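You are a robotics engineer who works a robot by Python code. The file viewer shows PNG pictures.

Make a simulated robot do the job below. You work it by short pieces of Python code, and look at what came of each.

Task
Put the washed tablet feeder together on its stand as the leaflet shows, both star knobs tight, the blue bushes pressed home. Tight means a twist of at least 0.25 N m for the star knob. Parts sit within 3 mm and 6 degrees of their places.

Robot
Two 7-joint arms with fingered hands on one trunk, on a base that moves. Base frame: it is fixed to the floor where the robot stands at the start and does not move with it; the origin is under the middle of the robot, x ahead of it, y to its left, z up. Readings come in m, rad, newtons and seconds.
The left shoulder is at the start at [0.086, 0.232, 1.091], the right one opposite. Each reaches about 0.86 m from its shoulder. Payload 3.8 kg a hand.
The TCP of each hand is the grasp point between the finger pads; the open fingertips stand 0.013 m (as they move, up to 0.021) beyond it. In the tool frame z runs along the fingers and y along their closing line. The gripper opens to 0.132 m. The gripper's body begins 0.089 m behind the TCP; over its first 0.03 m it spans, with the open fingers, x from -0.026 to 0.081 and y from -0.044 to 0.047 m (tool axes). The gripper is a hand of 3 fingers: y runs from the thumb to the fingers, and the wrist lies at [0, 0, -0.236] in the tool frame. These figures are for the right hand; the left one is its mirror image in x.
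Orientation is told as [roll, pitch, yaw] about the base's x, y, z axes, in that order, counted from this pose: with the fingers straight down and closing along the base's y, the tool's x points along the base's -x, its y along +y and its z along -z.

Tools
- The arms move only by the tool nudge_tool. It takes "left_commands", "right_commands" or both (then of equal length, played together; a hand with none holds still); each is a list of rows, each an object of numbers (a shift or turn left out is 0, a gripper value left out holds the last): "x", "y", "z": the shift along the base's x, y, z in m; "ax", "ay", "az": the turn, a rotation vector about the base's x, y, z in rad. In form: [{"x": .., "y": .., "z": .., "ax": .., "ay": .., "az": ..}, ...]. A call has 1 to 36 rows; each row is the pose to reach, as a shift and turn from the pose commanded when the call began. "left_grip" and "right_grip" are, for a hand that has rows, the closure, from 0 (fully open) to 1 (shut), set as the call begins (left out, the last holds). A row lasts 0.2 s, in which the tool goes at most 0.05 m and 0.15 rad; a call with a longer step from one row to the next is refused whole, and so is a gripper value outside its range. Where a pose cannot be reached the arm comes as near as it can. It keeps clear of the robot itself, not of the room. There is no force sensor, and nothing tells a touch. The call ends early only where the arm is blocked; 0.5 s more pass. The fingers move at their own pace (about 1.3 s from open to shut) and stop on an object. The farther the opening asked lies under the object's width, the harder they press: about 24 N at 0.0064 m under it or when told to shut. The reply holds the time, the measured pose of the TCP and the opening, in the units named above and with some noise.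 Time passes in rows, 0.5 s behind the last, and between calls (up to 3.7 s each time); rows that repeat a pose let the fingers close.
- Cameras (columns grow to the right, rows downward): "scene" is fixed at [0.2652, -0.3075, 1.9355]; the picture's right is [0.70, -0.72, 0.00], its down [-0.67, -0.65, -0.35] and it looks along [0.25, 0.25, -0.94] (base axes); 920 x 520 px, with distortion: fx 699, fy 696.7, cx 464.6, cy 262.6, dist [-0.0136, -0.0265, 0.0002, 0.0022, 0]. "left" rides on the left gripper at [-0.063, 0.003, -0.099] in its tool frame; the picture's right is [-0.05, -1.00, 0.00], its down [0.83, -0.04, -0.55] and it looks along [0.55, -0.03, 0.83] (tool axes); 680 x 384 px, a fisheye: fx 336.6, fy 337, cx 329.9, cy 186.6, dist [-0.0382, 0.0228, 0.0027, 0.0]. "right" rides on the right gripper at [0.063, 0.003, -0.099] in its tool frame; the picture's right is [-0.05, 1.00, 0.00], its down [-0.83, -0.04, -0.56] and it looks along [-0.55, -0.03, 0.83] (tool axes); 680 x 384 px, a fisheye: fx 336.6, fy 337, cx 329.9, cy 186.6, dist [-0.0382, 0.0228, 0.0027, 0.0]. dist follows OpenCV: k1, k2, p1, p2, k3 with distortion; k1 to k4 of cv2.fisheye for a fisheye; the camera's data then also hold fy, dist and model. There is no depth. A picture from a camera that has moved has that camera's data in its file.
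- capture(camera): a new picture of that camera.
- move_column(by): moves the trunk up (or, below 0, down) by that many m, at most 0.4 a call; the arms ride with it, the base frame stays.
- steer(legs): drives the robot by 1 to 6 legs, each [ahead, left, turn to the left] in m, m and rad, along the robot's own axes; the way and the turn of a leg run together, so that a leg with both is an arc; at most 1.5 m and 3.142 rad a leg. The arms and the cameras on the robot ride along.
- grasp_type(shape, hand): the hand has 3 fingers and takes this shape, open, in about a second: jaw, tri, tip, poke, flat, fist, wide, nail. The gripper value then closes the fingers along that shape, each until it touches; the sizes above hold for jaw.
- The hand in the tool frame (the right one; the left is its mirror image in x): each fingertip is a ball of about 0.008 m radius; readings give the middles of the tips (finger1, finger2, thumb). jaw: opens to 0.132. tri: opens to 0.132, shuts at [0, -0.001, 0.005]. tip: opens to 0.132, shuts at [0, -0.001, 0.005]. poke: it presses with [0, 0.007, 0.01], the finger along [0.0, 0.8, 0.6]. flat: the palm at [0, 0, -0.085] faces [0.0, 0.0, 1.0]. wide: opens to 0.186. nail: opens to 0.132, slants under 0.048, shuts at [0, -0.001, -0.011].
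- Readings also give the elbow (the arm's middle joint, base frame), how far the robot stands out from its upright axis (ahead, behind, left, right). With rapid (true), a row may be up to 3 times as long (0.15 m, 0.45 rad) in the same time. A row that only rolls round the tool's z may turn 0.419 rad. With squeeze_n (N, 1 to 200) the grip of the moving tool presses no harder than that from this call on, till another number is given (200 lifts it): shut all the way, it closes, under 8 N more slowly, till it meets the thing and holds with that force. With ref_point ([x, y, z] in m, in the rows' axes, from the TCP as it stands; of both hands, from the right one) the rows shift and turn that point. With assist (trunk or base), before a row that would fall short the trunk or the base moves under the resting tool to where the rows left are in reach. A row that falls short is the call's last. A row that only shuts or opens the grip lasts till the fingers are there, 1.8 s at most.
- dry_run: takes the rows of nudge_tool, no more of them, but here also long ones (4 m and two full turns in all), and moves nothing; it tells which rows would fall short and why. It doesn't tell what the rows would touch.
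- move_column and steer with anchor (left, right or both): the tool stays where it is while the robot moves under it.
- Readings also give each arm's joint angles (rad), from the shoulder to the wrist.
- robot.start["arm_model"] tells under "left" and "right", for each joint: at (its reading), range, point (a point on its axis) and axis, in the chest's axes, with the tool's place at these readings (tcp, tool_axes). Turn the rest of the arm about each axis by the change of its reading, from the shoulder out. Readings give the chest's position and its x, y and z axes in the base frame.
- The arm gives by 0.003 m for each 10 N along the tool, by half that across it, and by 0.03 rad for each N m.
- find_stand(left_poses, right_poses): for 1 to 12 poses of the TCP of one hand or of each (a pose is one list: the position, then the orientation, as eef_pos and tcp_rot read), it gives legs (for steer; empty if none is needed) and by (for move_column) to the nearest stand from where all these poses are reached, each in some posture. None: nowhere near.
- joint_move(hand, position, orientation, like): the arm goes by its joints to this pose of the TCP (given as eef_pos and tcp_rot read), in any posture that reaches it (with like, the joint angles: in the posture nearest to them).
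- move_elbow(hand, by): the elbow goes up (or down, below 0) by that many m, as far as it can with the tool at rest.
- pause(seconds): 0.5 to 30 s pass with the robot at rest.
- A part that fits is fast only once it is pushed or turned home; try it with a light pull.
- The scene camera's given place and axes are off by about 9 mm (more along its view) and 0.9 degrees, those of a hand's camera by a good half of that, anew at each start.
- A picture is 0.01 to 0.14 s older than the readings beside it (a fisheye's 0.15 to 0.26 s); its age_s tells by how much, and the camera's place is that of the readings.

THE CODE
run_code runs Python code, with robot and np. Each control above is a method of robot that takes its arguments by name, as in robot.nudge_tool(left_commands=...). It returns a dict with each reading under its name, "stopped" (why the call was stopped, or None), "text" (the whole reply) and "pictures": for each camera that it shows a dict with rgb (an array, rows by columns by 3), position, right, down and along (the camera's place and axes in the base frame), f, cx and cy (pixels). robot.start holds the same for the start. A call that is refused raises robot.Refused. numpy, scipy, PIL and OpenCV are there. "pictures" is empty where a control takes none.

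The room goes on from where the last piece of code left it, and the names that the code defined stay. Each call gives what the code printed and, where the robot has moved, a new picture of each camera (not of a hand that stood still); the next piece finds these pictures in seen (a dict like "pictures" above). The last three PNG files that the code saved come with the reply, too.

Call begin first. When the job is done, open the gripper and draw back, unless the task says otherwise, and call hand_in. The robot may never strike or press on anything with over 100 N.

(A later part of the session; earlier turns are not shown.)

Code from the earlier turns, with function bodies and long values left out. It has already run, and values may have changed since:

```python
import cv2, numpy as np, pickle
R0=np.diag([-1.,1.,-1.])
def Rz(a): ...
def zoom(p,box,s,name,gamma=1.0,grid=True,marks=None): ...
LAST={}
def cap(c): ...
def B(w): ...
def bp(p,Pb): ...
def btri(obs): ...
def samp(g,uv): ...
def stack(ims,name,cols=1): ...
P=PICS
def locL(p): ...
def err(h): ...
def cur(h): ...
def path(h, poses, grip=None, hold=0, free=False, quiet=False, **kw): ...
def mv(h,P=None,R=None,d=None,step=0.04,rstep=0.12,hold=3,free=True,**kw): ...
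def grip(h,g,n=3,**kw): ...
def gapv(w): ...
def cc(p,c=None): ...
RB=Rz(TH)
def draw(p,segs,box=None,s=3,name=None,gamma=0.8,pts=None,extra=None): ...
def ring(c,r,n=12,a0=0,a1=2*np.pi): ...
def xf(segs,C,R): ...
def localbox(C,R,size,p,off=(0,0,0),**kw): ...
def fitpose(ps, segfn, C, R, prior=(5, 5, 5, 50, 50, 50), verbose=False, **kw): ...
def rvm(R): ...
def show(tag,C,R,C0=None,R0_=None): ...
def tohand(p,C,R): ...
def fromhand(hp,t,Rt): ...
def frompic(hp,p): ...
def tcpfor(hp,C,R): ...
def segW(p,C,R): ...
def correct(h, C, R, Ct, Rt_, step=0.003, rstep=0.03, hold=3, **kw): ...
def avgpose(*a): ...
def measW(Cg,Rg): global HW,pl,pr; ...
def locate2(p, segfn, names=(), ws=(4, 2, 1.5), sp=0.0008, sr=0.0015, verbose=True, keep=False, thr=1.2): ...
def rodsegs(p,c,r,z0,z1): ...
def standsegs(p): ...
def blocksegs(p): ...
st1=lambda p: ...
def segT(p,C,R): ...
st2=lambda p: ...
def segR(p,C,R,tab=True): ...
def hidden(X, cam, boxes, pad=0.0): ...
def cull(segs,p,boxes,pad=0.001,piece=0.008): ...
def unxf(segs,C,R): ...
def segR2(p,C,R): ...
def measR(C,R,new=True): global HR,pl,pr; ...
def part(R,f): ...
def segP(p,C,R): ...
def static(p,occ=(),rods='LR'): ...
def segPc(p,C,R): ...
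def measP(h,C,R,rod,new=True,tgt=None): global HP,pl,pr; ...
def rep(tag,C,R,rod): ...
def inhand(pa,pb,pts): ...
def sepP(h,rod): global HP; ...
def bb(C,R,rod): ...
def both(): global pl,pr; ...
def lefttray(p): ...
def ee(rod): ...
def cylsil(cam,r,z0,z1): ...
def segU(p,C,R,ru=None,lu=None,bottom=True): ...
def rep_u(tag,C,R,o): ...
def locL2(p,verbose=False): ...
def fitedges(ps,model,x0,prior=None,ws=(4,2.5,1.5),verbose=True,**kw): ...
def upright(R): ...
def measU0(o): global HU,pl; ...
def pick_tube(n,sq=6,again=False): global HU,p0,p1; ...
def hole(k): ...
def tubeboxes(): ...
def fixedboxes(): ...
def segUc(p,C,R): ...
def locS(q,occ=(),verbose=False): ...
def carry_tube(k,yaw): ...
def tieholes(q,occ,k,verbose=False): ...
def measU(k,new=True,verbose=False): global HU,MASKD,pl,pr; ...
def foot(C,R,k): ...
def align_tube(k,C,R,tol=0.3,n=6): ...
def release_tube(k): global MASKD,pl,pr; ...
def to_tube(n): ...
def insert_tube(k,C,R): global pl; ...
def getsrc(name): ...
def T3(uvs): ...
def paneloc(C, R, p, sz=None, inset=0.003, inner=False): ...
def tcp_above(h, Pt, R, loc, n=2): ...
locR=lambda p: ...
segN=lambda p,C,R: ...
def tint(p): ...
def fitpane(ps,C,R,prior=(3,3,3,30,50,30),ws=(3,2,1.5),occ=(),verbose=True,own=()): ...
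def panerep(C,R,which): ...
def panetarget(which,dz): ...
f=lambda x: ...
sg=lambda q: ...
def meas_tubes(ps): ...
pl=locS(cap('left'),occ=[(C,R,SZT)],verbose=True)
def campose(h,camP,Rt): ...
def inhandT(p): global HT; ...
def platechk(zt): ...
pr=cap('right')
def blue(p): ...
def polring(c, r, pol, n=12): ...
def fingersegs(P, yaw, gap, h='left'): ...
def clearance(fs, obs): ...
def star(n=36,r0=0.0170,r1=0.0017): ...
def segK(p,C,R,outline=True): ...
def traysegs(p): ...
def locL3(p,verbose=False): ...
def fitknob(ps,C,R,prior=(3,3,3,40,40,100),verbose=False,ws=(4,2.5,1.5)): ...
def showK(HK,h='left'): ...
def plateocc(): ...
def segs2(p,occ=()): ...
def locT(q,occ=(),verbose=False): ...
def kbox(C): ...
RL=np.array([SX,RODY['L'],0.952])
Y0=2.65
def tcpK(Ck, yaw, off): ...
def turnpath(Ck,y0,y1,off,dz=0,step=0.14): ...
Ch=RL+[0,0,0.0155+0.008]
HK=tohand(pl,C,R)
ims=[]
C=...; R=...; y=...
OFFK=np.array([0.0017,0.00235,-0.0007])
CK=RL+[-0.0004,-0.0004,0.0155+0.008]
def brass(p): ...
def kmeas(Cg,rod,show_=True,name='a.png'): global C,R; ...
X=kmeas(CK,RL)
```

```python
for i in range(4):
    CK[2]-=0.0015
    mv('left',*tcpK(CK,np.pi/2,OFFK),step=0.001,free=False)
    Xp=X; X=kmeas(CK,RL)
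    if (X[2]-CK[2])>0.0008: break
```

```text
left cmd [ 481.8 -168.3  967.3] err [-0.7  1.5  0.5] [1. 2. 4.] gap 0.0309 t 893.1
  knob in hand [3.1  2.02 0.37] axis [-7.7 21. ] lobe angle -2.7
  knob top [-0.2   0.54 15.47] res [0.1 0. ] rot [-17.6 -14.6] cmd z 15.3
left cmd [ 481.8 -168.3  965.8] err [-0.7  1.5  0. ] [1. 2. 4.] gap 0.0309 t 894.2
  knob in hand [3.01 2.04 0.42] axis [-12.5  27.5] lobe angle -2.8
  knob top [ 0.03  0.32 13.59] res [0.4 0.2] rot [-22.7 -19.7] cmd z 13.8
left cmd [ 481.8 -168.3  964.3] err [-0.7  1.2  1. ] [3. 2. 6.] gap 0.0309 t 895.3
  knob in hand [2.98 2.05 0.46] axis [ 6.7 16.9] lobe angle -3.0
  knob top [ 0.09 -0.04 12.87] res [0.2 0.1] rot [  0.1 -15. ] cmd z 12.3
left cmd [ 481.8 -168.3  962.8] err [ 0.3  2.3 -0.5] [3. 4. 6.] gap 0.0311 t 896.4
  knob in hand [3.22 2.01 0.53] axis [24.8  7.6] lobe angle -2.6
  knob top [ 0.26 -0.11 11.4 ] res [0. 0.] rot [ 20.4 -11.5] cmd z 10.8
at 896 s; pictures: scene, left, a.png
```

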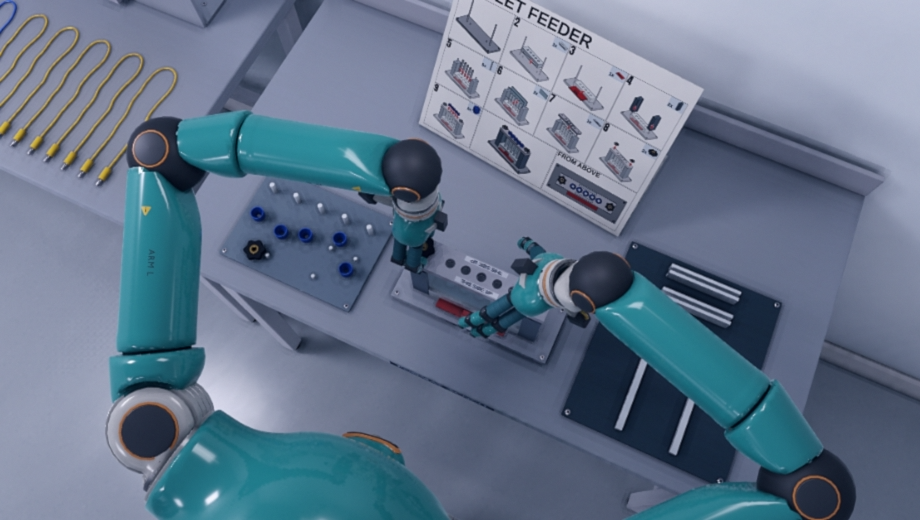

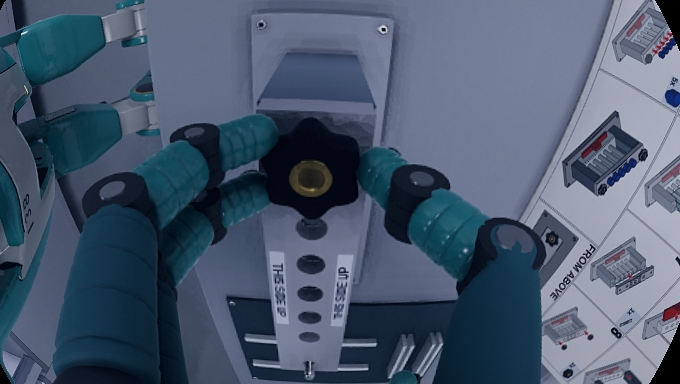

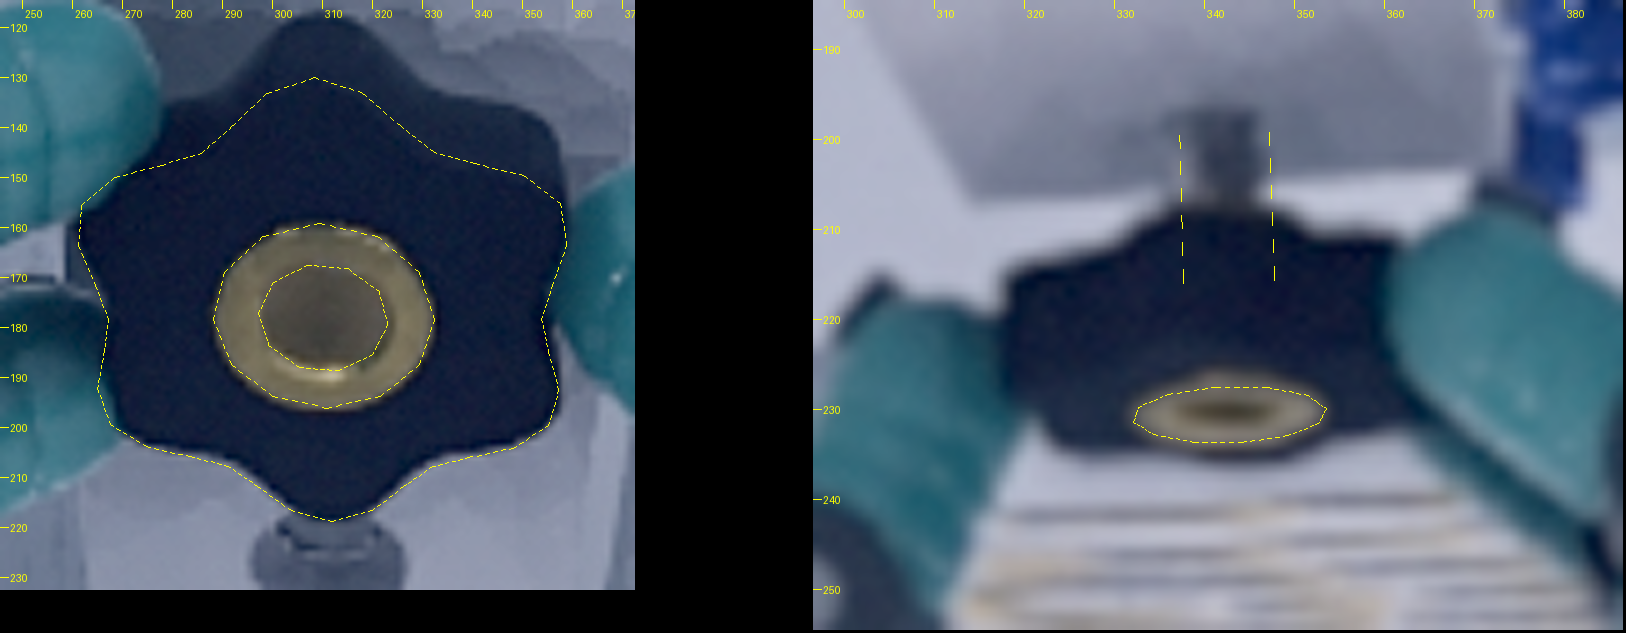

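```python
for i in range(3):
    CK[2]-=0.001
    mv('left',*tcpK(CK,np.pi/2,OFFK),step=0.001,free=False)
    Xp=X; X=kmeas(CK,RL)
    if (X[2]-CK[2])>0.0008: break
```

```text
left cmd [ 481.8 -168.3  961.8] err [-0.5  1.3  1.5] [-1.  1.  1.] gap 0.0312 t 897.3
  knob in hand [3.09 2.02 0.5 ] axis [11.3 11.7] lobe angle -2.9
  knob top [ 0.31 -0.18 10.11] res [0.2 0.1] rot [  6.1 -12.2] cmd z 9.8
left cmd [ 481.8 -168.3  960.8] err [-0.3  1.4  1.8] [-1.  1.  1.] gap 0.0312 t 898.2
  knob in hand [2.89 1.94 0.46] axis [ 3.  17.4] lobe angle -3.5
  knob top [0.46 0.35 8.91] res [0.8 0.4] rot [ -4.3 -14.3] cmd z 8.8
left cmd [ 481.8 -168.3  959.8] err [ 0.7  1.9 -1.5] [2. 3. 4.] gap 0.0313 t 899.1
  knob in hand [2.84 2.04 0.56] axis [17.3 15.7] lobe angle -3.6
  knob top [0.08 0.4  7.24] res [0.2 0.1] rot [ 12.  -17.1] cmd z 7.8
at 899 s; pictures: scene, left, a.png
```

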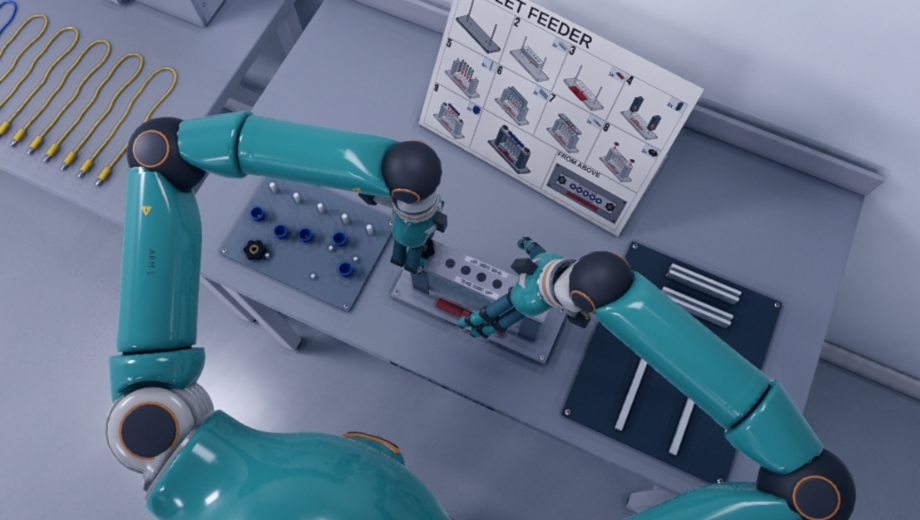

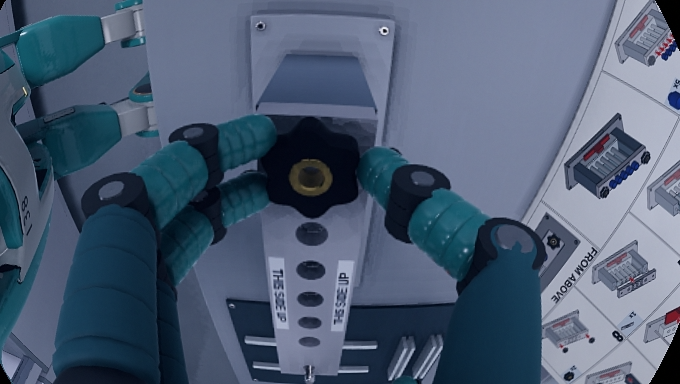

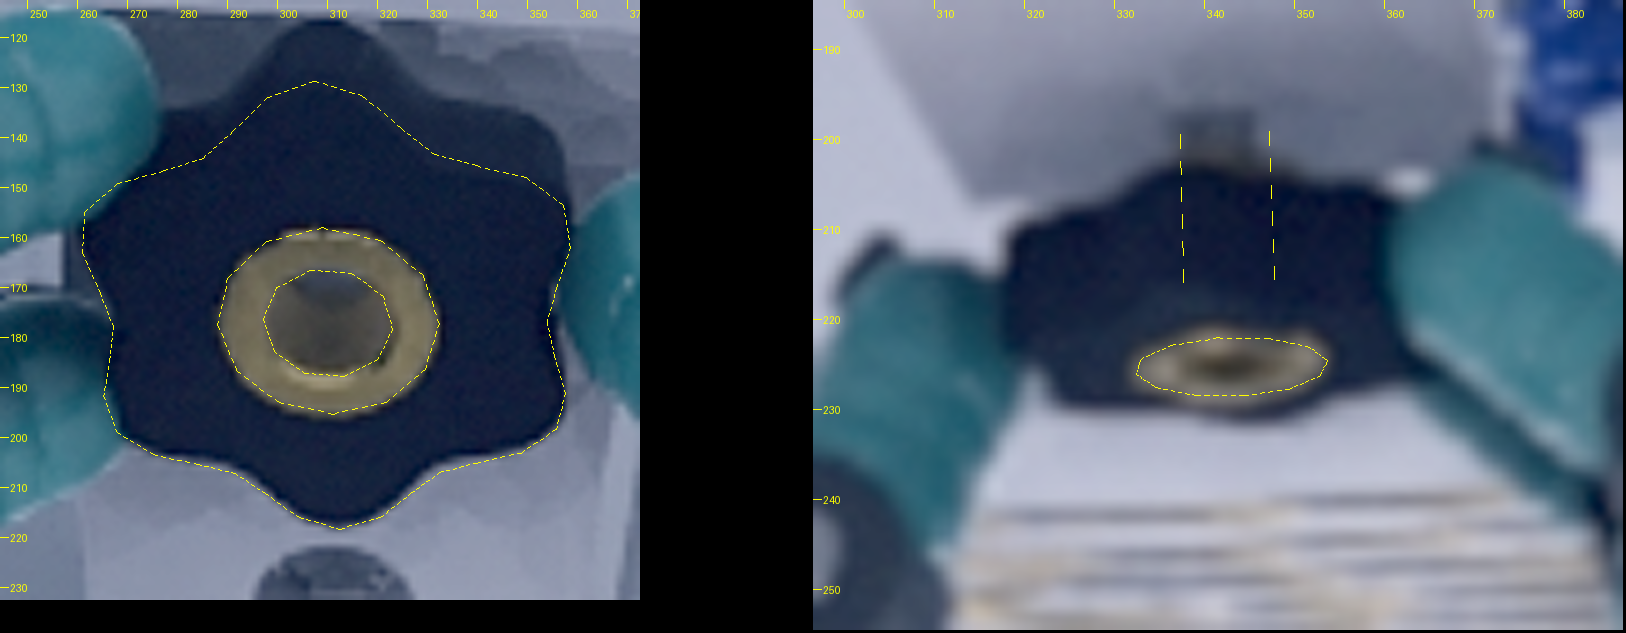

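```python
for i in range(4):
    CK[2]-=0.001
    mv('left',*tcpK(CK,np.pi/2,OFFK),step=0.001,free=False)
    Xp=X; X=kmeas(CK,RL)
    if (X[2]-CK[2])>0.0006: break
```

```text
left cmd [ 481.8 -168.3  958.8] err [ 0.7  2.  -0.7] [2. 3. 4.] gap 0.0313 t 900.0
  knob in hand [3.12 2.18 0.43] axis [15.2 -0.4] lobe angle -3.0
  knob top [-0.03  0.38  7.14] res [0.1 0.1] rot [14.8 -0.5] cmd z 6.8
left cmd [ 481.8 -168.3  957.8] err [0.7 2.  0.1] [2. 3. 4.] gap 0.0314 t 900.9
  knob in hand [3.34 2.16 0.48] axis [15.3 -5.9] lobe angle -3.0
  knob top [0.08 0.45 7.4 ] res [0.1 0. ] rot [15.8  4.2] cmd z 5.8
at 901 s; pictures: scene, a.png
```

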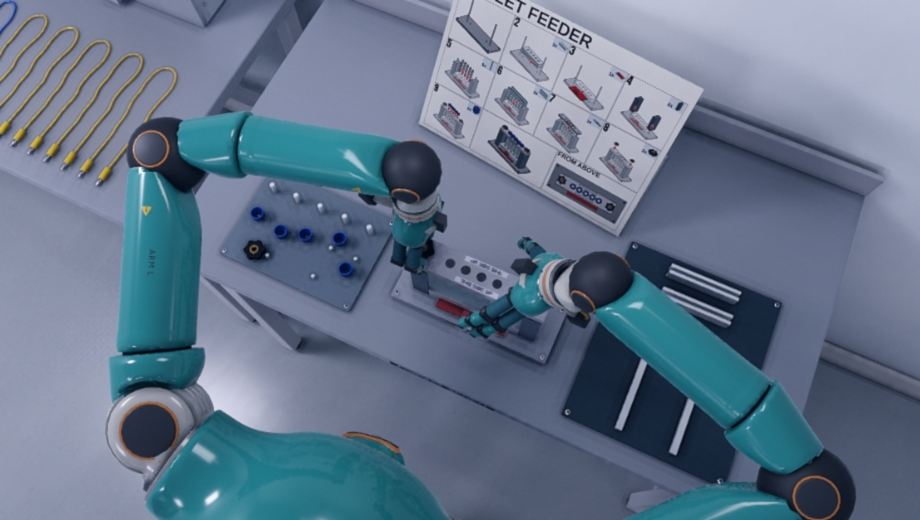

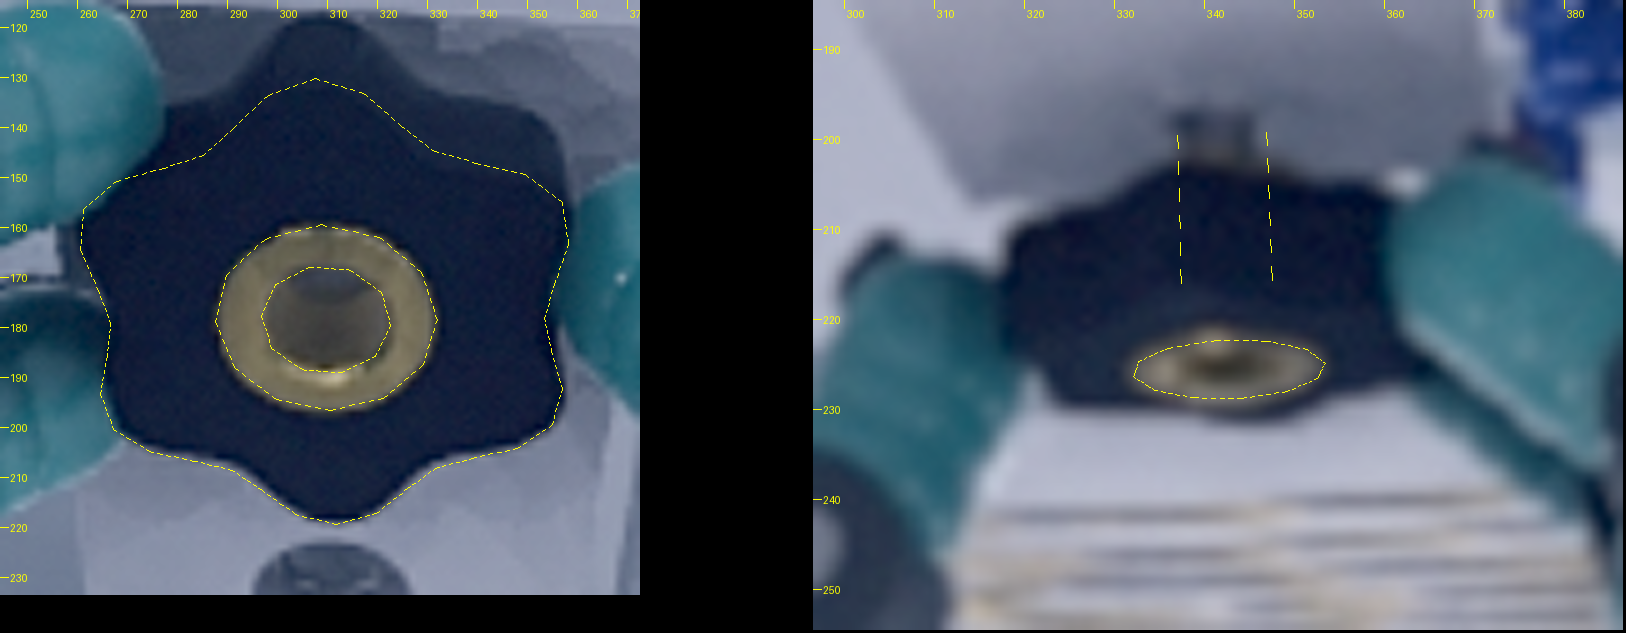

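```python
CK[2]+=0.0003
path('left',turnpath(CK,np.pi/2,-np.pi/2,OFFK,dz=-0.0006,step=0.13),hold=3); CK[2]-=0.0006
X=kmeas(CK,RL); print(LAST['left_fingertips'])
```

```text
left cmd [ 477.1 -171.7  957.5] err [ 2.1  0.5 -0.5] [-5.  1.  1.] gap 0.0321 t 906.6
  knob in hand [4.15 2.61 0.62] axis [29.8 10.6] lobe angle -2.9
  knob top [0.1  0.33 6.72] res [0.2 0.1] rot [-25.  -36.6] cmd z 5.5
[[-0.0122, 0.021, 0.0037], [0.0122, 0.0236, 0.0051], [-0.0006, -0.0237, 0.0034]]
at 907 s; pictures: scene, left, a.png
```

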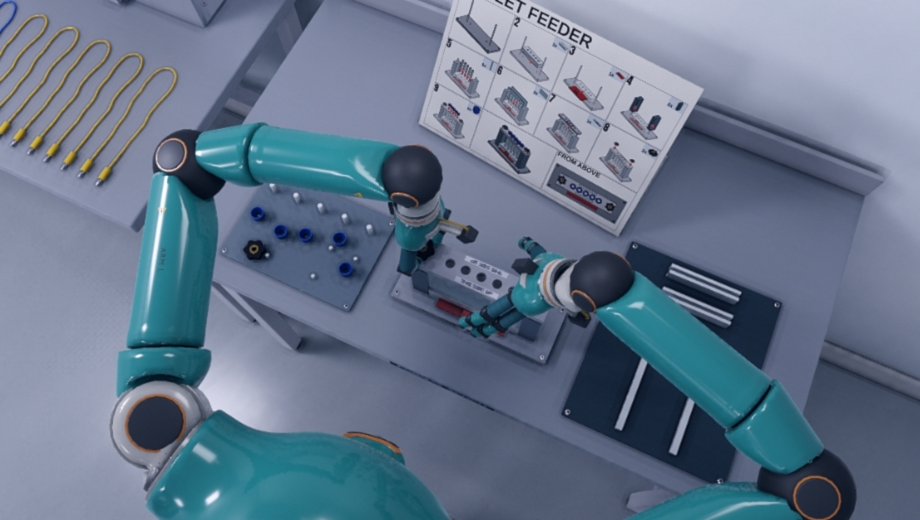

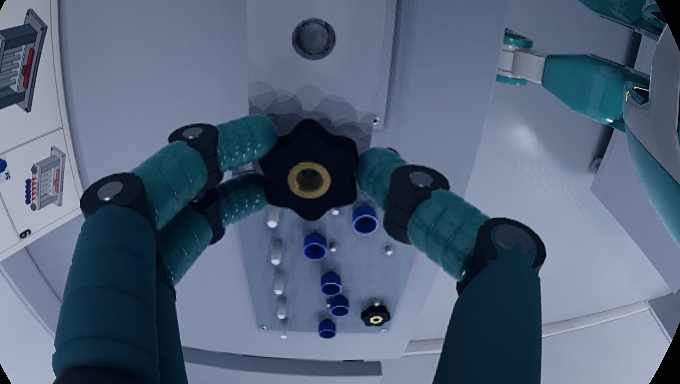

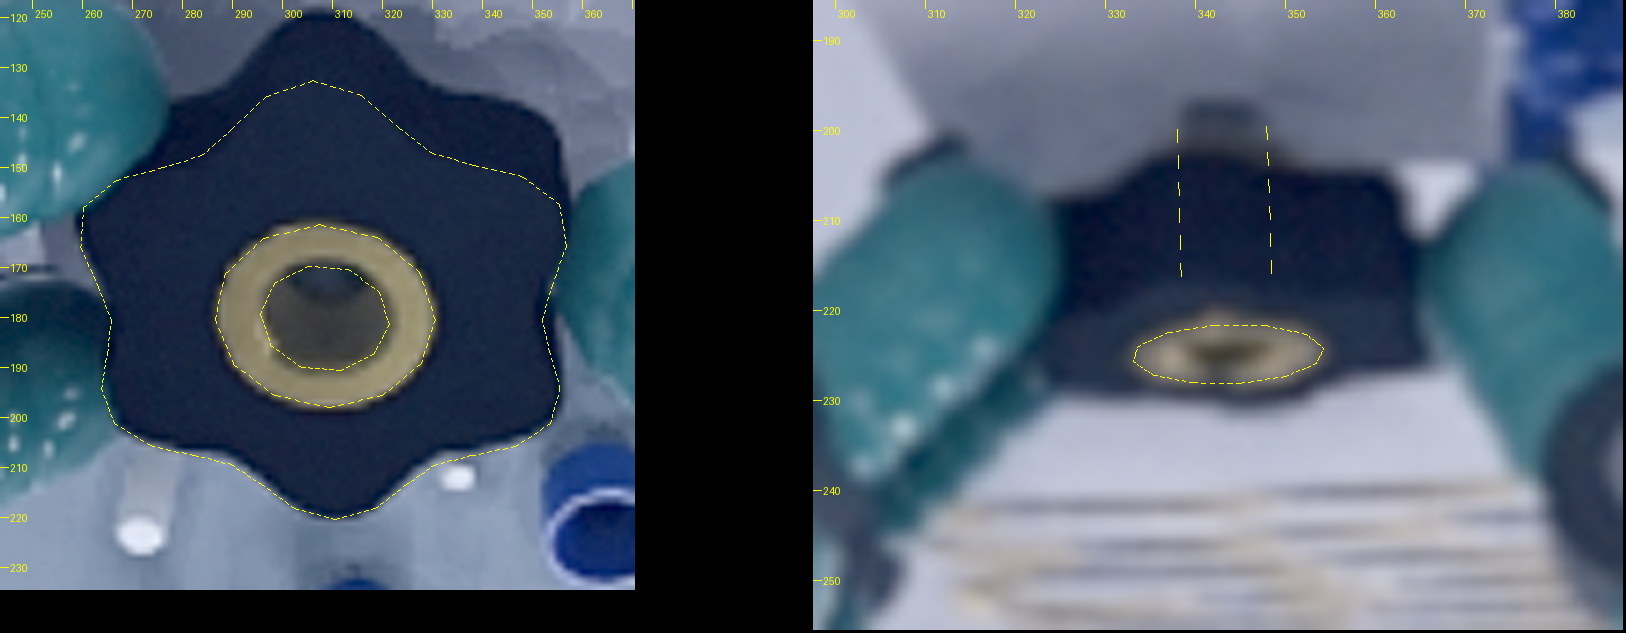

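```python
code='''
PITCH=0.00125
YK={'y':-np.pi/2}
def lobe(p,Cg):
    # knob pose from the own camera; returns lobe angle in the hand (deg, mod 60)
    hk0=(HK[0],HK[1]); best=None
    for d in (0,-15,15,30):
        C,R=frompic(hk0,p); C,R=fitknob([p],C,R@Rz(np.radians(d)),prior=(2,2,0.3,20,20,200),ws=(4,2.5)); sc=sum(e[4] for e in fitedges.E[0] if e[0]>=22)
        if best is None or sc>best[0]: best=(sc,C,R)
    hk=tohand(p,best[1],best[2]); return (np.degrees(np.arctan2(hk[1][1,0],hk[1][0,0]))+30)%60-30,hk
def ktop(rod,zg):
    q=locT(cap('right'),[kbox([rod[0],rod[1],zg])]); C0=np.array([rod[0],rod[1],zg])
    m=lambda x,p: polring(C0+x/1000,0.0076,-1)
    x=fitedges([brass(q)],m,np.zeros(3),prior=[2,0.01,3],ws=(3,2,1.5),verbose=False,sp=2.0,mask=False); ktop.q=q; ktop.n=len(fitedges.E[0])
    return C0+x/1000
def turn(y1,follow=True,hold=2,step=0.13,quiet=True):
    dz=PITCH*(y1-YK['y'])/(2*np.pi) if follow else 0
    r=path('left',turnpath(CK,YK['y'],y1,OFFK,dz=dz,step=step),hold=hold,quiet=quiet); CK[2]+=dz; YK['y']=y1
    return r
def regrip(ztop,y1):
    grip('left',gapv(0.046),n=3,quiet=True)
    CK[2]=ztop+0.0014
    turn(y1,follow=False,step=0.145)
    a,hk=lobe(cap('left'),CK); print('  before grip: lobe',round(a,1),(hk[0]*1000).round(1))
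    grip('left',1.0,n=4,squeeze_n=200,quiet=True)
    a,hk=lobe(cap('left'),CK); print('  gripped: lobe',round(a,1),(hk[0]*1000).round(1),'gap',LAST['left_finger_gap'])
'''
open('lib27.py','w').write(code); exec(code)
D=np.radians
turn(D(-150),quiet=False); print(LAST['left_joint angles'])
a,hk=lobe(cap('left'),CK); print('lobe',a,hk[0]*1000)
zk=0.952+0.0067-PITCH/6
regrip(zk,D(150)); print(LAST['left_joint angles'])
turn(D(-90),quiet=False)
X=kmeas(CK,RL); print(LAST['left_fingertips'])
```

```text
left cmd [ 476.8 -168.8  957.3] err [0.4 1.  1.8] [-7. -3. -1.] gap 0.0309 t 908.9
[2.032, 0.929, -1.059, 1.85, -1.372, 1.789, -2.789]
lobe -2.3979962346566026 [3.9393 2.5451 0.5496]
  before grip: lobe -2.6 [2.4 2.6 0.7]
  gripped: lobe -2.9 [3.  2.6 0.5] gap 0.03
[2.354, 1.007, -1.504, 1.843, -1.185, 1.51, 2.351]
left cmd [ 477.1 -171.7  958.4] err [ 0.9 -0.2 -0.5] [-4. -6. -6.] gap 0.0296 t 927.6
  knob in hand [4.29 2.71 0.9 ] axis [49.3  6.9] lobe angle -2.1
  knob top [0.08 0.41 5.65] res [0.1 0. ] rot [-23.3 -66. ] cmd z 6.4
[[-0.0118, 0.0207, 0.0051], [0.0121, 0.0242, 0.0054], [0.0002, -0.0224, 0.0033]]
at 928 s; pictures: scene, a.png
```

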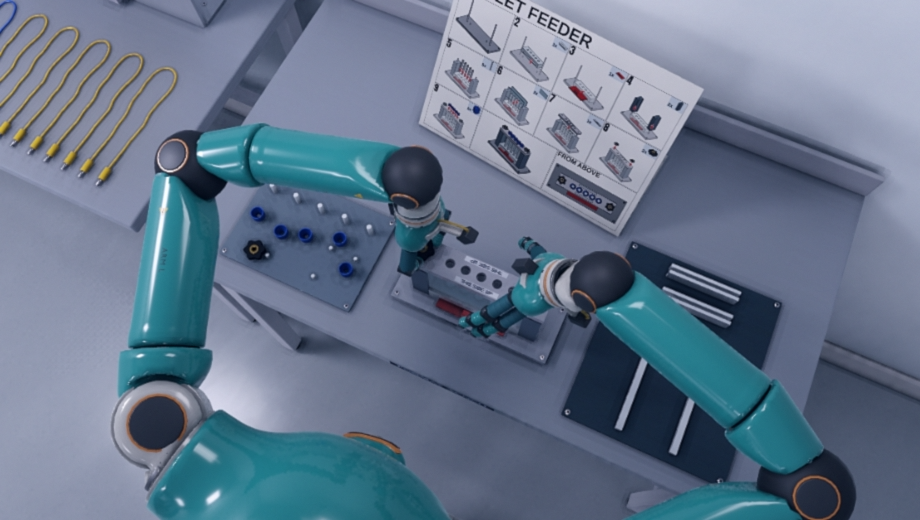

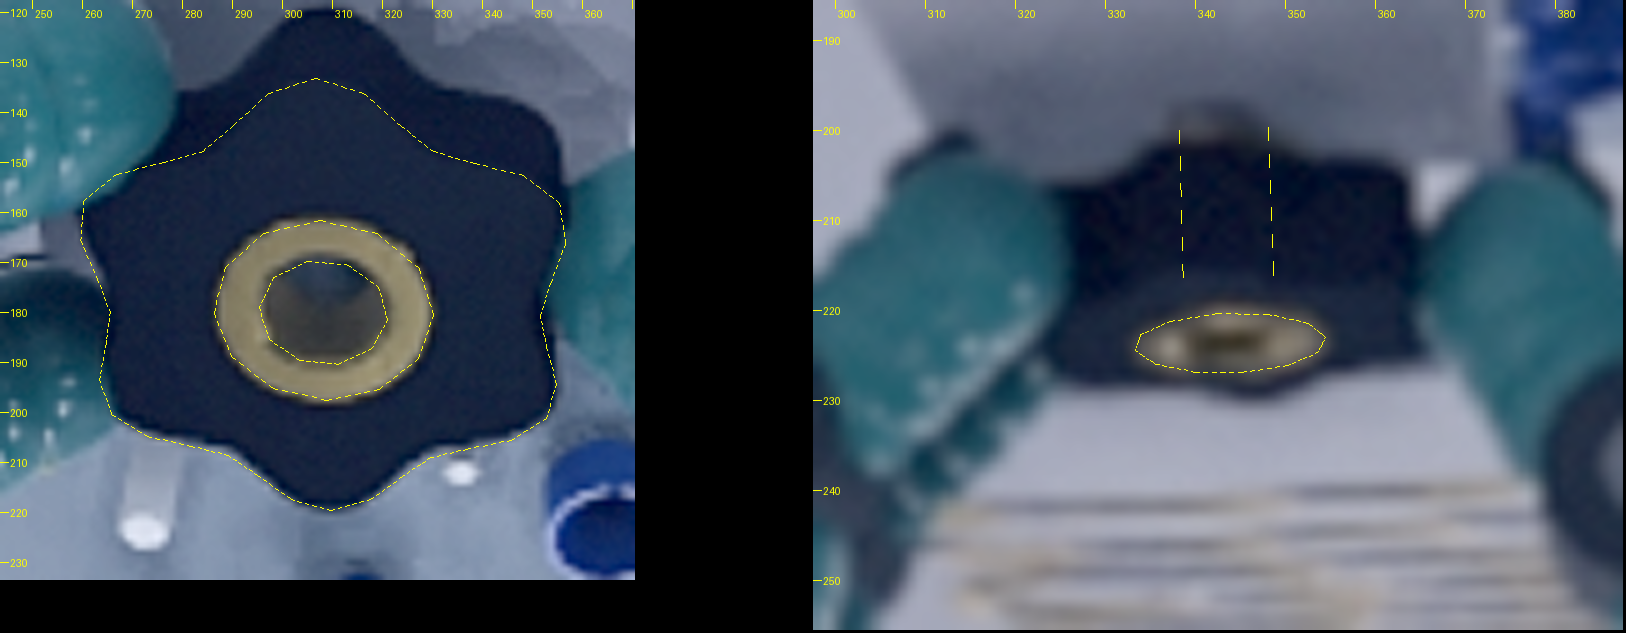

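```python
CK[1]+=0.0005
def cycle(X,rod):
    turn(D(-150))
    a,hk=lobe(cap('left'),CK); print('  end of stroke: lobe',round(a,1),err('left')[1].round(0))
    if abs(a+2.7)>4: print('SLIP'); return None
    regrip(X[2]-PITCH/6,D(150))
    turn(D(-90),quiet=False)
    return kmeas(CK,rod)
for i in range(2):
    X2=cycle(X,RL)
    if X2 is None: break
    X=X2
```

```text
end of stroke: lobe -1.2 [-6.  2. -3.]
  before grip: lobe -1.6 [1.8 2.4 0.6]
  gripped: lobe -0.9 [3.  2.4 0.8] gap 0.0317
left cmd [ 477.1 -171.2  957.3] err [ 0.5 -1.7 -0.4] [-1. -4. -6.] gap 0.0309 t 948.7
  knob in hand [3.58 3.06 0.84] axis [65.8 12.8] lobe angle -2.3
  knob top [0.1  1.63 4.28] res [0.4 0.2] rot [-36.3 -81.4] cmd z 5.3
  end of stroke: lobe -0.7 [-8.  1. -1.]
  before grip: lobe -1.1 [2.2 2.9 0.6]
  gripped: lobe -0.8 [2.9 3.2 0.7] gap 0.0312
left cmd [ 477.1 -171.2  955.9] err [ 0.3 -0.9  0.6] [-4. -7. -2.] gap 0.0308 t 970.3
  knob in hand [4.14 3.32 0.82] axis [63.8  8.6] lobe angle -1.4
  knob top [0.01 0.5  3.53] res [0.1 0. ] rot [-27.9 -85.1] cmd z 3.9
at 970 s; pictures: scene, a.png
```

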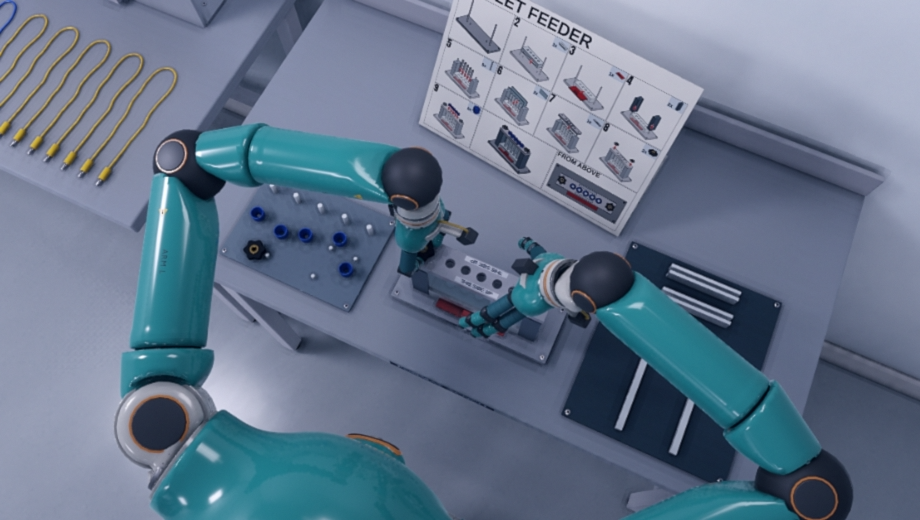

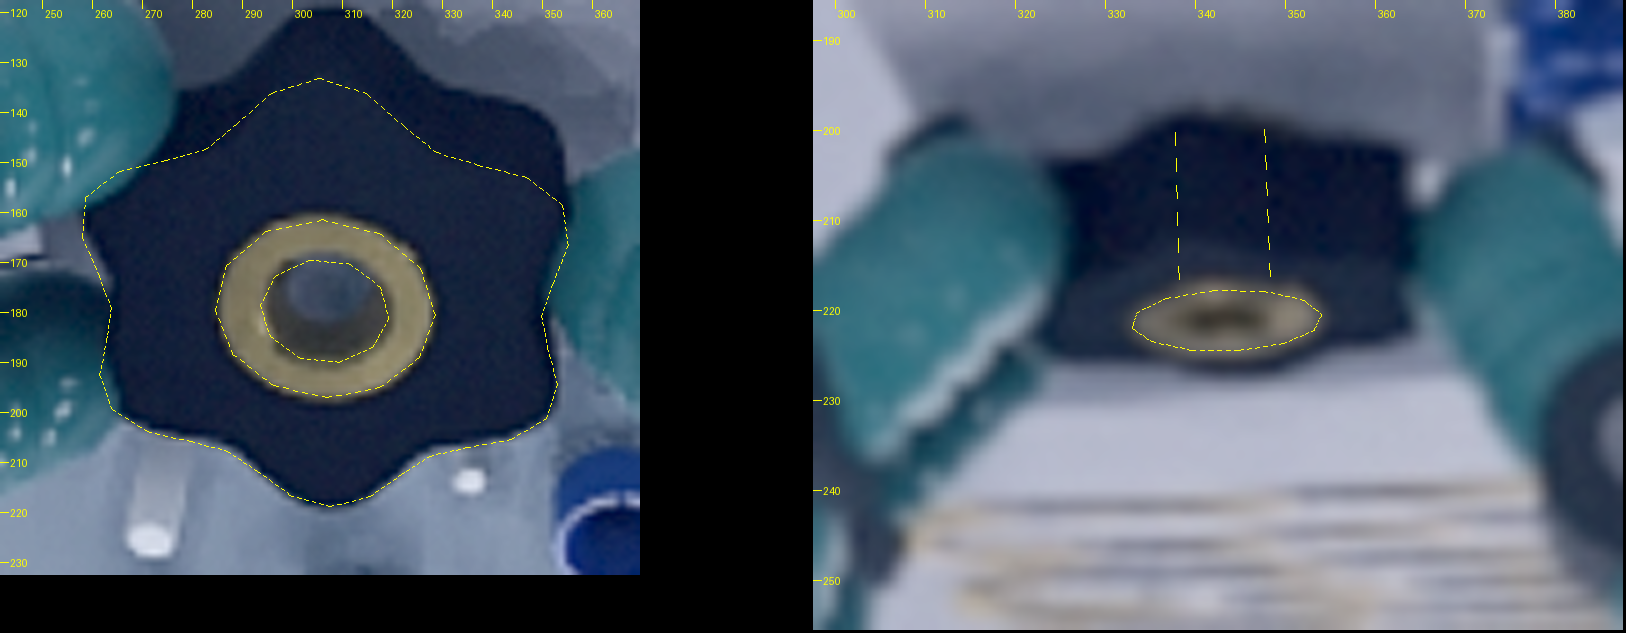

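```python
def chunks(yend,stepd=30,lim=3.0):
    a0,hk=lobe(cap('left'),CK)
    while YK['y']>yend+1e-6:
        turn(max(YK['y']-D(stepd),yend),hold=2)
        a,hk=lobe(cap('left'),CK); e,er=err('left')
        print('  yaw',round(np.degrees(YK['y'])),'lobe',round(a,1),(hk[0]*1000).round(1),'err',e.round(1),er.round(0),'gap',LAST['left_finger_gap'])
        if abs(a-a0)>lim: return True
    return False
tight=chunks(D(-150))
if not tight:
    regrip(X[2]-PITCH/6,D(150))
    tight=chunks(D(-150))
print(tight)
```

```text
yaw -120 lobe -0.5 [3.8 3.2 0.8] err [ 0.3 -0.6 -0.2] [-6. -0. -8.] gap 0.0309
  yaw -150 lobe -0.8 [3.8 3.  0.5] err [-0.1  0.1 -0.4] [-5.  1. -4.] gap 0.0308
  before grip: lobe -0.6 [2.9 3.  0.7]
  gripped: lobe -0.3 [3.5 3.3 0.7] gap 0.0305
  yaw 120 lobe -1.9 [3.6 3.4 0.7] err [0.3 2.5 0.4] [2. 0. 1.] gap 0.0301
  yaw 90 lobe -0.9 [3.5 3.3 0.7] err [ 0.6  1.7 -0.3] [ 1. -1.  1.] gap 0.03
  yaw 60 lobe -1.5 [3.6 3.2 0.6] err [ 1.2  1.  -0.7] [ 2. -1.  2.] gap 0.03
  yaw 30 lobe -1.6 [3.6 3.2 0.6] err [ 1.6  0.8 -1.2] [ 4. -2.  3.] gap 0.03
  yaw 0 lobe -1.6 [3.5 3.2 0.6] err [ 2.   0.7 -0.9] [-2. -7.  4.] gap 0.0299
  yaw -30 lobe -2.1 [3.7 3.4 0.7] err [ 1.3 -0.7 -0.7] [-1. -4. -3.] gap 0.0299
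  yaw -60 lobe -0.9 [3.8 3.5 0.7] err [ 1.4 -1.2  0. ] [-0. -6. -1.] gap 0.03
  yaw -90 lobe -0.4 [4.1 3.4 0.8] err [-0.7 -1.  -0.9] [-9. -1. -1.] gap 0.03
  yaw -120 lobe -0.6 [4.  3.2 0.6] err [-1.  -0.2 -0.5] [-9. -1. -5.] gap 0.0299
  yaw -150 lobe -0.6 [4.1 3.3 0.6] err [-1.2  0.1  0.5] [-5.  1. -1.] gap 0.0299
False
at 1000 s; pictures: scene, left
```

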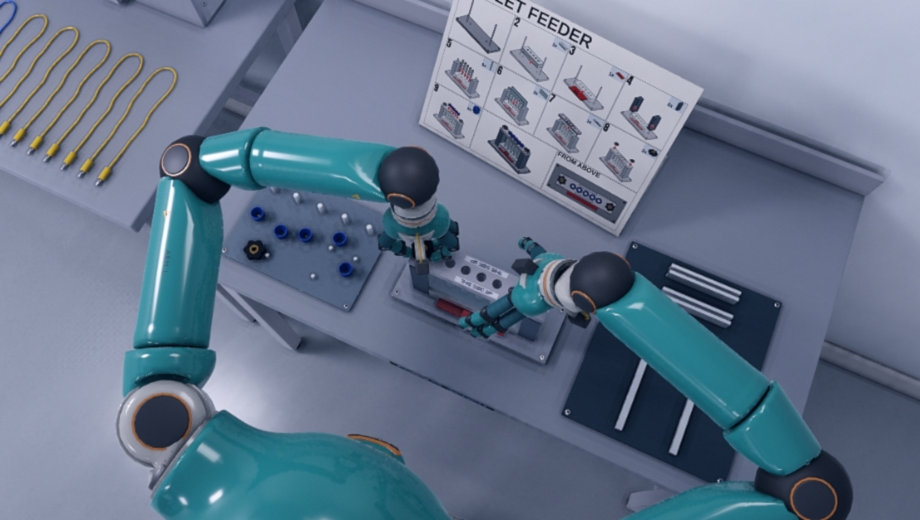

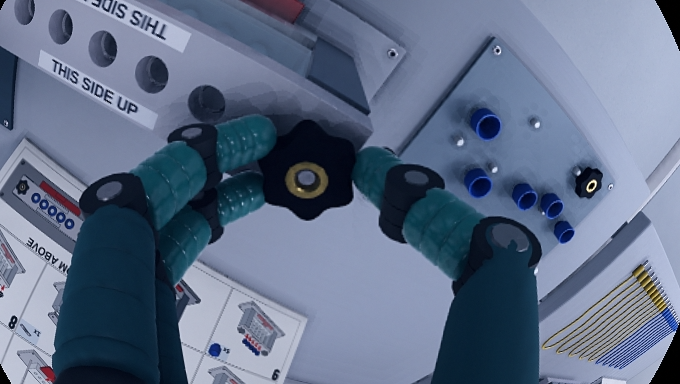

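```python
regrip(0.952+0.0023,D(150))
tight=chunks(D(-150),20)
print(tight)
```

```text
before grip: lobe -0.2 [2.2 3.6 0.7]
  gripped: lobe -0.6 [3.1 3.5 0.7] gap 0.0304
  yaw 130 lobe -0.8 [3.3 3.7 0.7] err [0.7 1.9 0.3] [-2.  4.  4.] gap 0.0301
  yaw 110 lobe -1.4 [3.2 3.7 0.7] err [2.2 1.7 0.1] [-0. -2.  3.] gap 0.03
  yaw 90 lobe -1.8 [3.3 3.5 0.7] err [ 0.8  1.7 -0.2] [-2.  3.  3.] gap 0.0299
  yaw 70 lobe -3.3 [3.1 3.4 0.7] err [1.2 1.4 0.4] [1. 4. 1.] gap 0.0296
  yaw 50 lobe -3.8 [3.2 3.4 0.6] err [ 0.5 -0.3 -0.4] [2. 1. 5.] gap 0.0296
True
at 1018 s; pictures: scene, left
```

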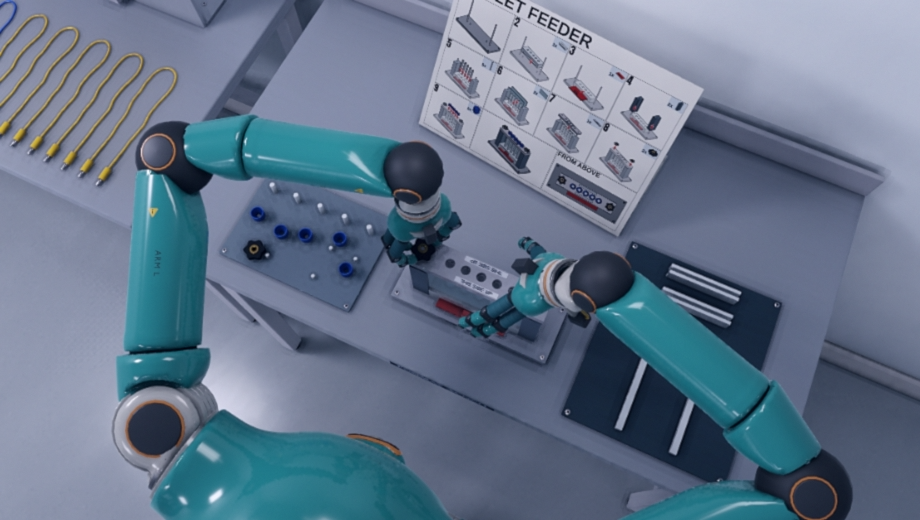

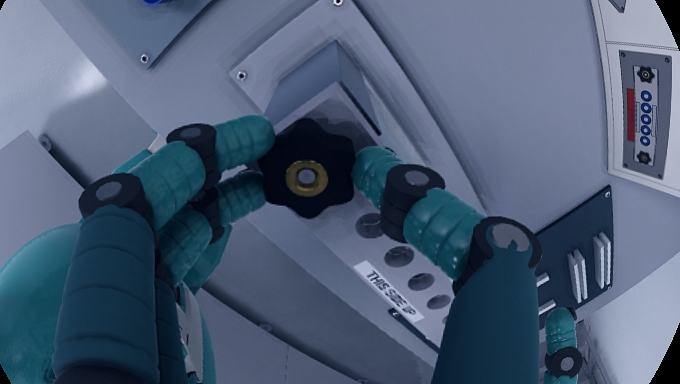

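```python
def fine(n,stepd=10,stop=-14):
    for i in range(n):
        turn(YK['y']-D(stepd),hold=3,step=0.06)
        q=cap('left'); a,hk=lobe(q,CK); e,er=err('left')
        print('  yaw',round(np.degrees(YK['y'])),'lobe',round(a,1),(hk[0]*1000).round(1),'err',e.round(1),er.round(0),'gap',LAST['left_finger_gap'],np.round(np.array(LAST['left_fingertips'])*1000,1).tolist())
        if a<stop or a>10: break
fine(8,stop=-10)
```

```text
yaw 40 lobe -5.5 [2.9 3.2 0.6] err [ 1.9  0.9 -0.3] [-2. -1. 10.] gap 0.0295 [[-12.4, 22.3, 5.5], [12.1, 24.1, 4.9], [0.1, -21.6, 3.8]]
  yaw 30 lobe -9.4 [2.1 3.1 0.7] err [2.1 1.2 1.5] [-3.  1.  7.] gap 0.0293 [[-12.4, 22.3, 5.5], [12.1, 24.1, 4.9], [0.1, -21.6, 3.8]]
  yaw 20 lobe -16.1 [1.1 2.4 0.5] err [-1.1  0.3 -0.4] [1. 5. 9.] gap 0.0292 [[-12.3, 23.2, 4.9], [12.5, 23.2, 5.5], [0.1, -21.6, 3.8]]
at 1022 s; pictures: scene, left
```

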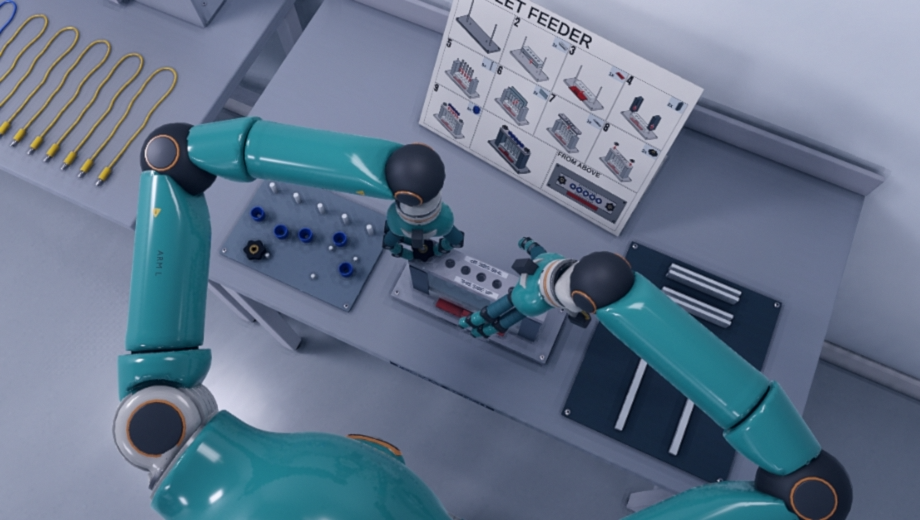

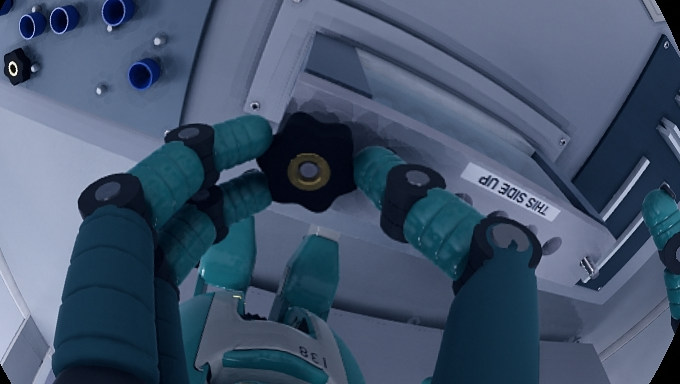

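```python
def fine(n,stepd=10,step=0.14,hold=0):
    for i in range(n):
        turn(YK['y']-D(stepd),hold=hold,step=step); e,er=err('left')
        q=cap('left'); a,hk=lobe(q,CK)
        print('  yaw',round(np.degrees(YK['y'])),'lobe',round(a,1),'abs',round((np.degrees(YK['y'])-a)%60,1),(hk[0]*1000).round(1),'err',e.round(1),er.round(0),'gap',LAST['left_finger_gap'],np.round(np.array(LAST['left_fingertips'])[:,1]*1000,1).tolist())
fine(3,8)
```

```text
yaw 12 lobe -14.7 abs 26.7 [0.6 2.6 0.9] err [-1.3  0.4 -0.3] [1. 2. 8.] gap 0.0292 [23.2, 23.2, -21.6]
  yaw 4 lobe -5.7 abs 9.7 [1.7 2.5 0.5] err [-1.6  1.2 -0.6] [ 3.  6. 11.] gap 0.0292 [23.2, 23.2, -21.6]
  yaw -4 lobe -2.9 abs 58.9 [1.7 2.6 0.5] err [-2.2  0.7  0.7] [ 6.  4. 10.] gap 0.0293 [23.2, 23.2, -21.6]
at 1023 s; pictures: scene, left
```

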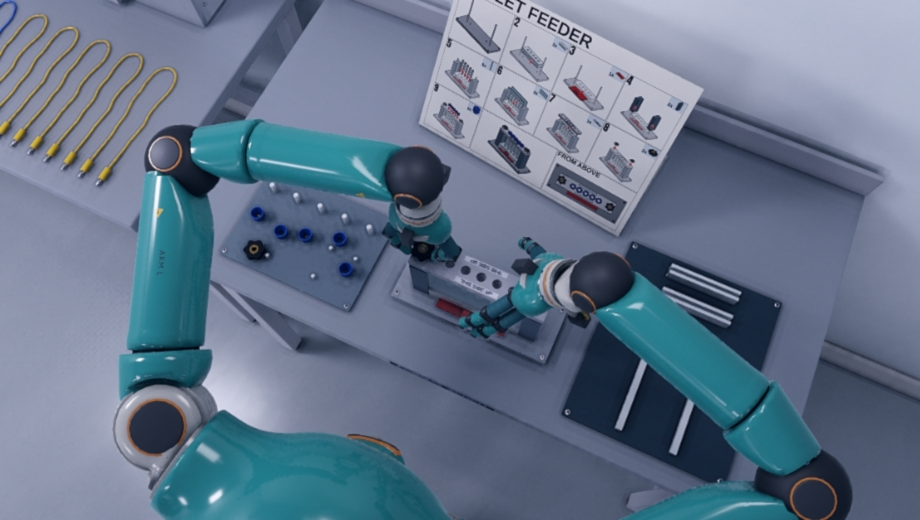

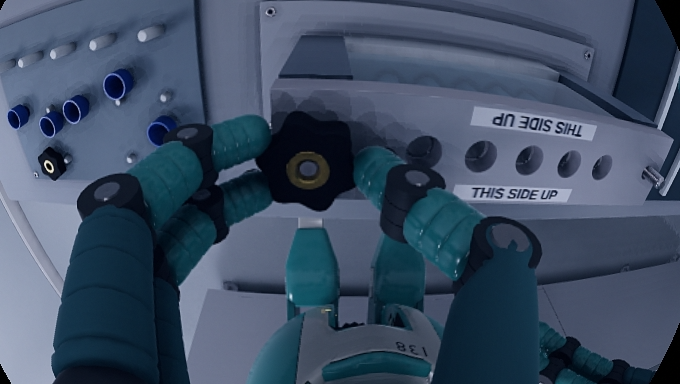

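```python
code='''
def lobe(p,Cg=None):
    C,R=frompic((np.array([0.0025,0.003,0.0007]),np.diag([1.,-1,-1])),p)
    m=lambda x,q: polring(C+R@np.array([x[0],x[1],0])/1000,0.0076,-1)
    x=fitedges([brass(p)],m,np.zeros(2),prior=[4,4],ws=(7,4,2),verbose=False,sp=3.0,mask=False); C=C+R@np.array([x[0],x[1],0])/1000
    im=p['rgb'].astype(float); g=np.clip((im[...,1]-22)/35,0,1); camd=R.T@(B(cc(p)['position'])-C); ac=np.arctan2(camd[1],camd[0])
    a=np.linspace(0,2*np.pi,180,endpoint=False); far=np.cos(a-ac)<0.1; sc=[]; th=np.arange(-30,30,0.5)
    for t in th:
        r=0.0170+0.0017*np.cos(6*(a-np.radians(t))); s=0
        for sel,dz in((far,-0.0005),(np.cos(a-ac)>0.3,-0.0103)):
            f=lambda d: samp(g,bp(p,C+np.c_[(r+d)*np.cos(a),(r+d)*np.sin(a),dz+0*a][sel]@R.T))
            s+=(f(0.0006)+f(0.0012)-f(-0.0006)-f(-0.0012)).sum()
        sc.append(s)
    sc=np.array(sc); i=sc.argmax(); n=len(th); o=0.5*(sc[i-1]-sc[(i+1)%n])/(sc[i-1]-2*sc[i]+sc[(i+1)%n]); t=th[i]+0.5*o
    hk=tohand(p,C,R@Rz(np.radians(t))); lobe.CR=(C,R@Rz(np.radians(t)))
    return (np.degrees(np.arctan2(hk[1][1,0],hk[1][0,0]))+30)%60-30,hk
'''
open('lib28.py','w').write(code); exec(code)
ims=[]
for q in P[-12:]:
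    a,hk=lobe(q); y=np.degrees(np.arctan2(*(RB.T@q['R']@R0.T)[[1,0],0])); print(q['id'],round(y,1),round(a,1),round((y-a)%60,1),(hk[0]*1000).round(1))
    ims.append(draw(q,xf(star(),*lobe.CR),box=(240,100,380,230),s=2.5,gamma=0.6))
stack(ims[-8:],'a.png',4)
```

```text
562 150.1 -0.7 30.8 [3.1 3.4 0.7]
563 130.2 -1.4 11.6 [3.3 3.8 0.7]
564 110.2 -2.0 52.2 [3.4 3.7 0.7]
565 90.2 -2.2 32.4 [3.4 3.5 0.7]
566 70.1 -2.6 12.7 [3.2 3.4 0.7]
567 50.3 -3.6 53.9 [3.4 3.5 0.7]
568 40.6 -5.6 46.1 [3.  3.3 0.7]
569 30.4 -8.2 38.6 [2.2 3.1 0.7]
570 20.5 -13.7 34.2 [0.7 2.8 0.7]
571 12.4 -14.1 26.5 [0.6 2.7 0.7]
572 4.7 -15.0 19.7 [0.3 3.  0.7]
573 -3.4 -16.5 13.1 [0.2 3.  0.7]
at 1023 s; pictures: a.png
```

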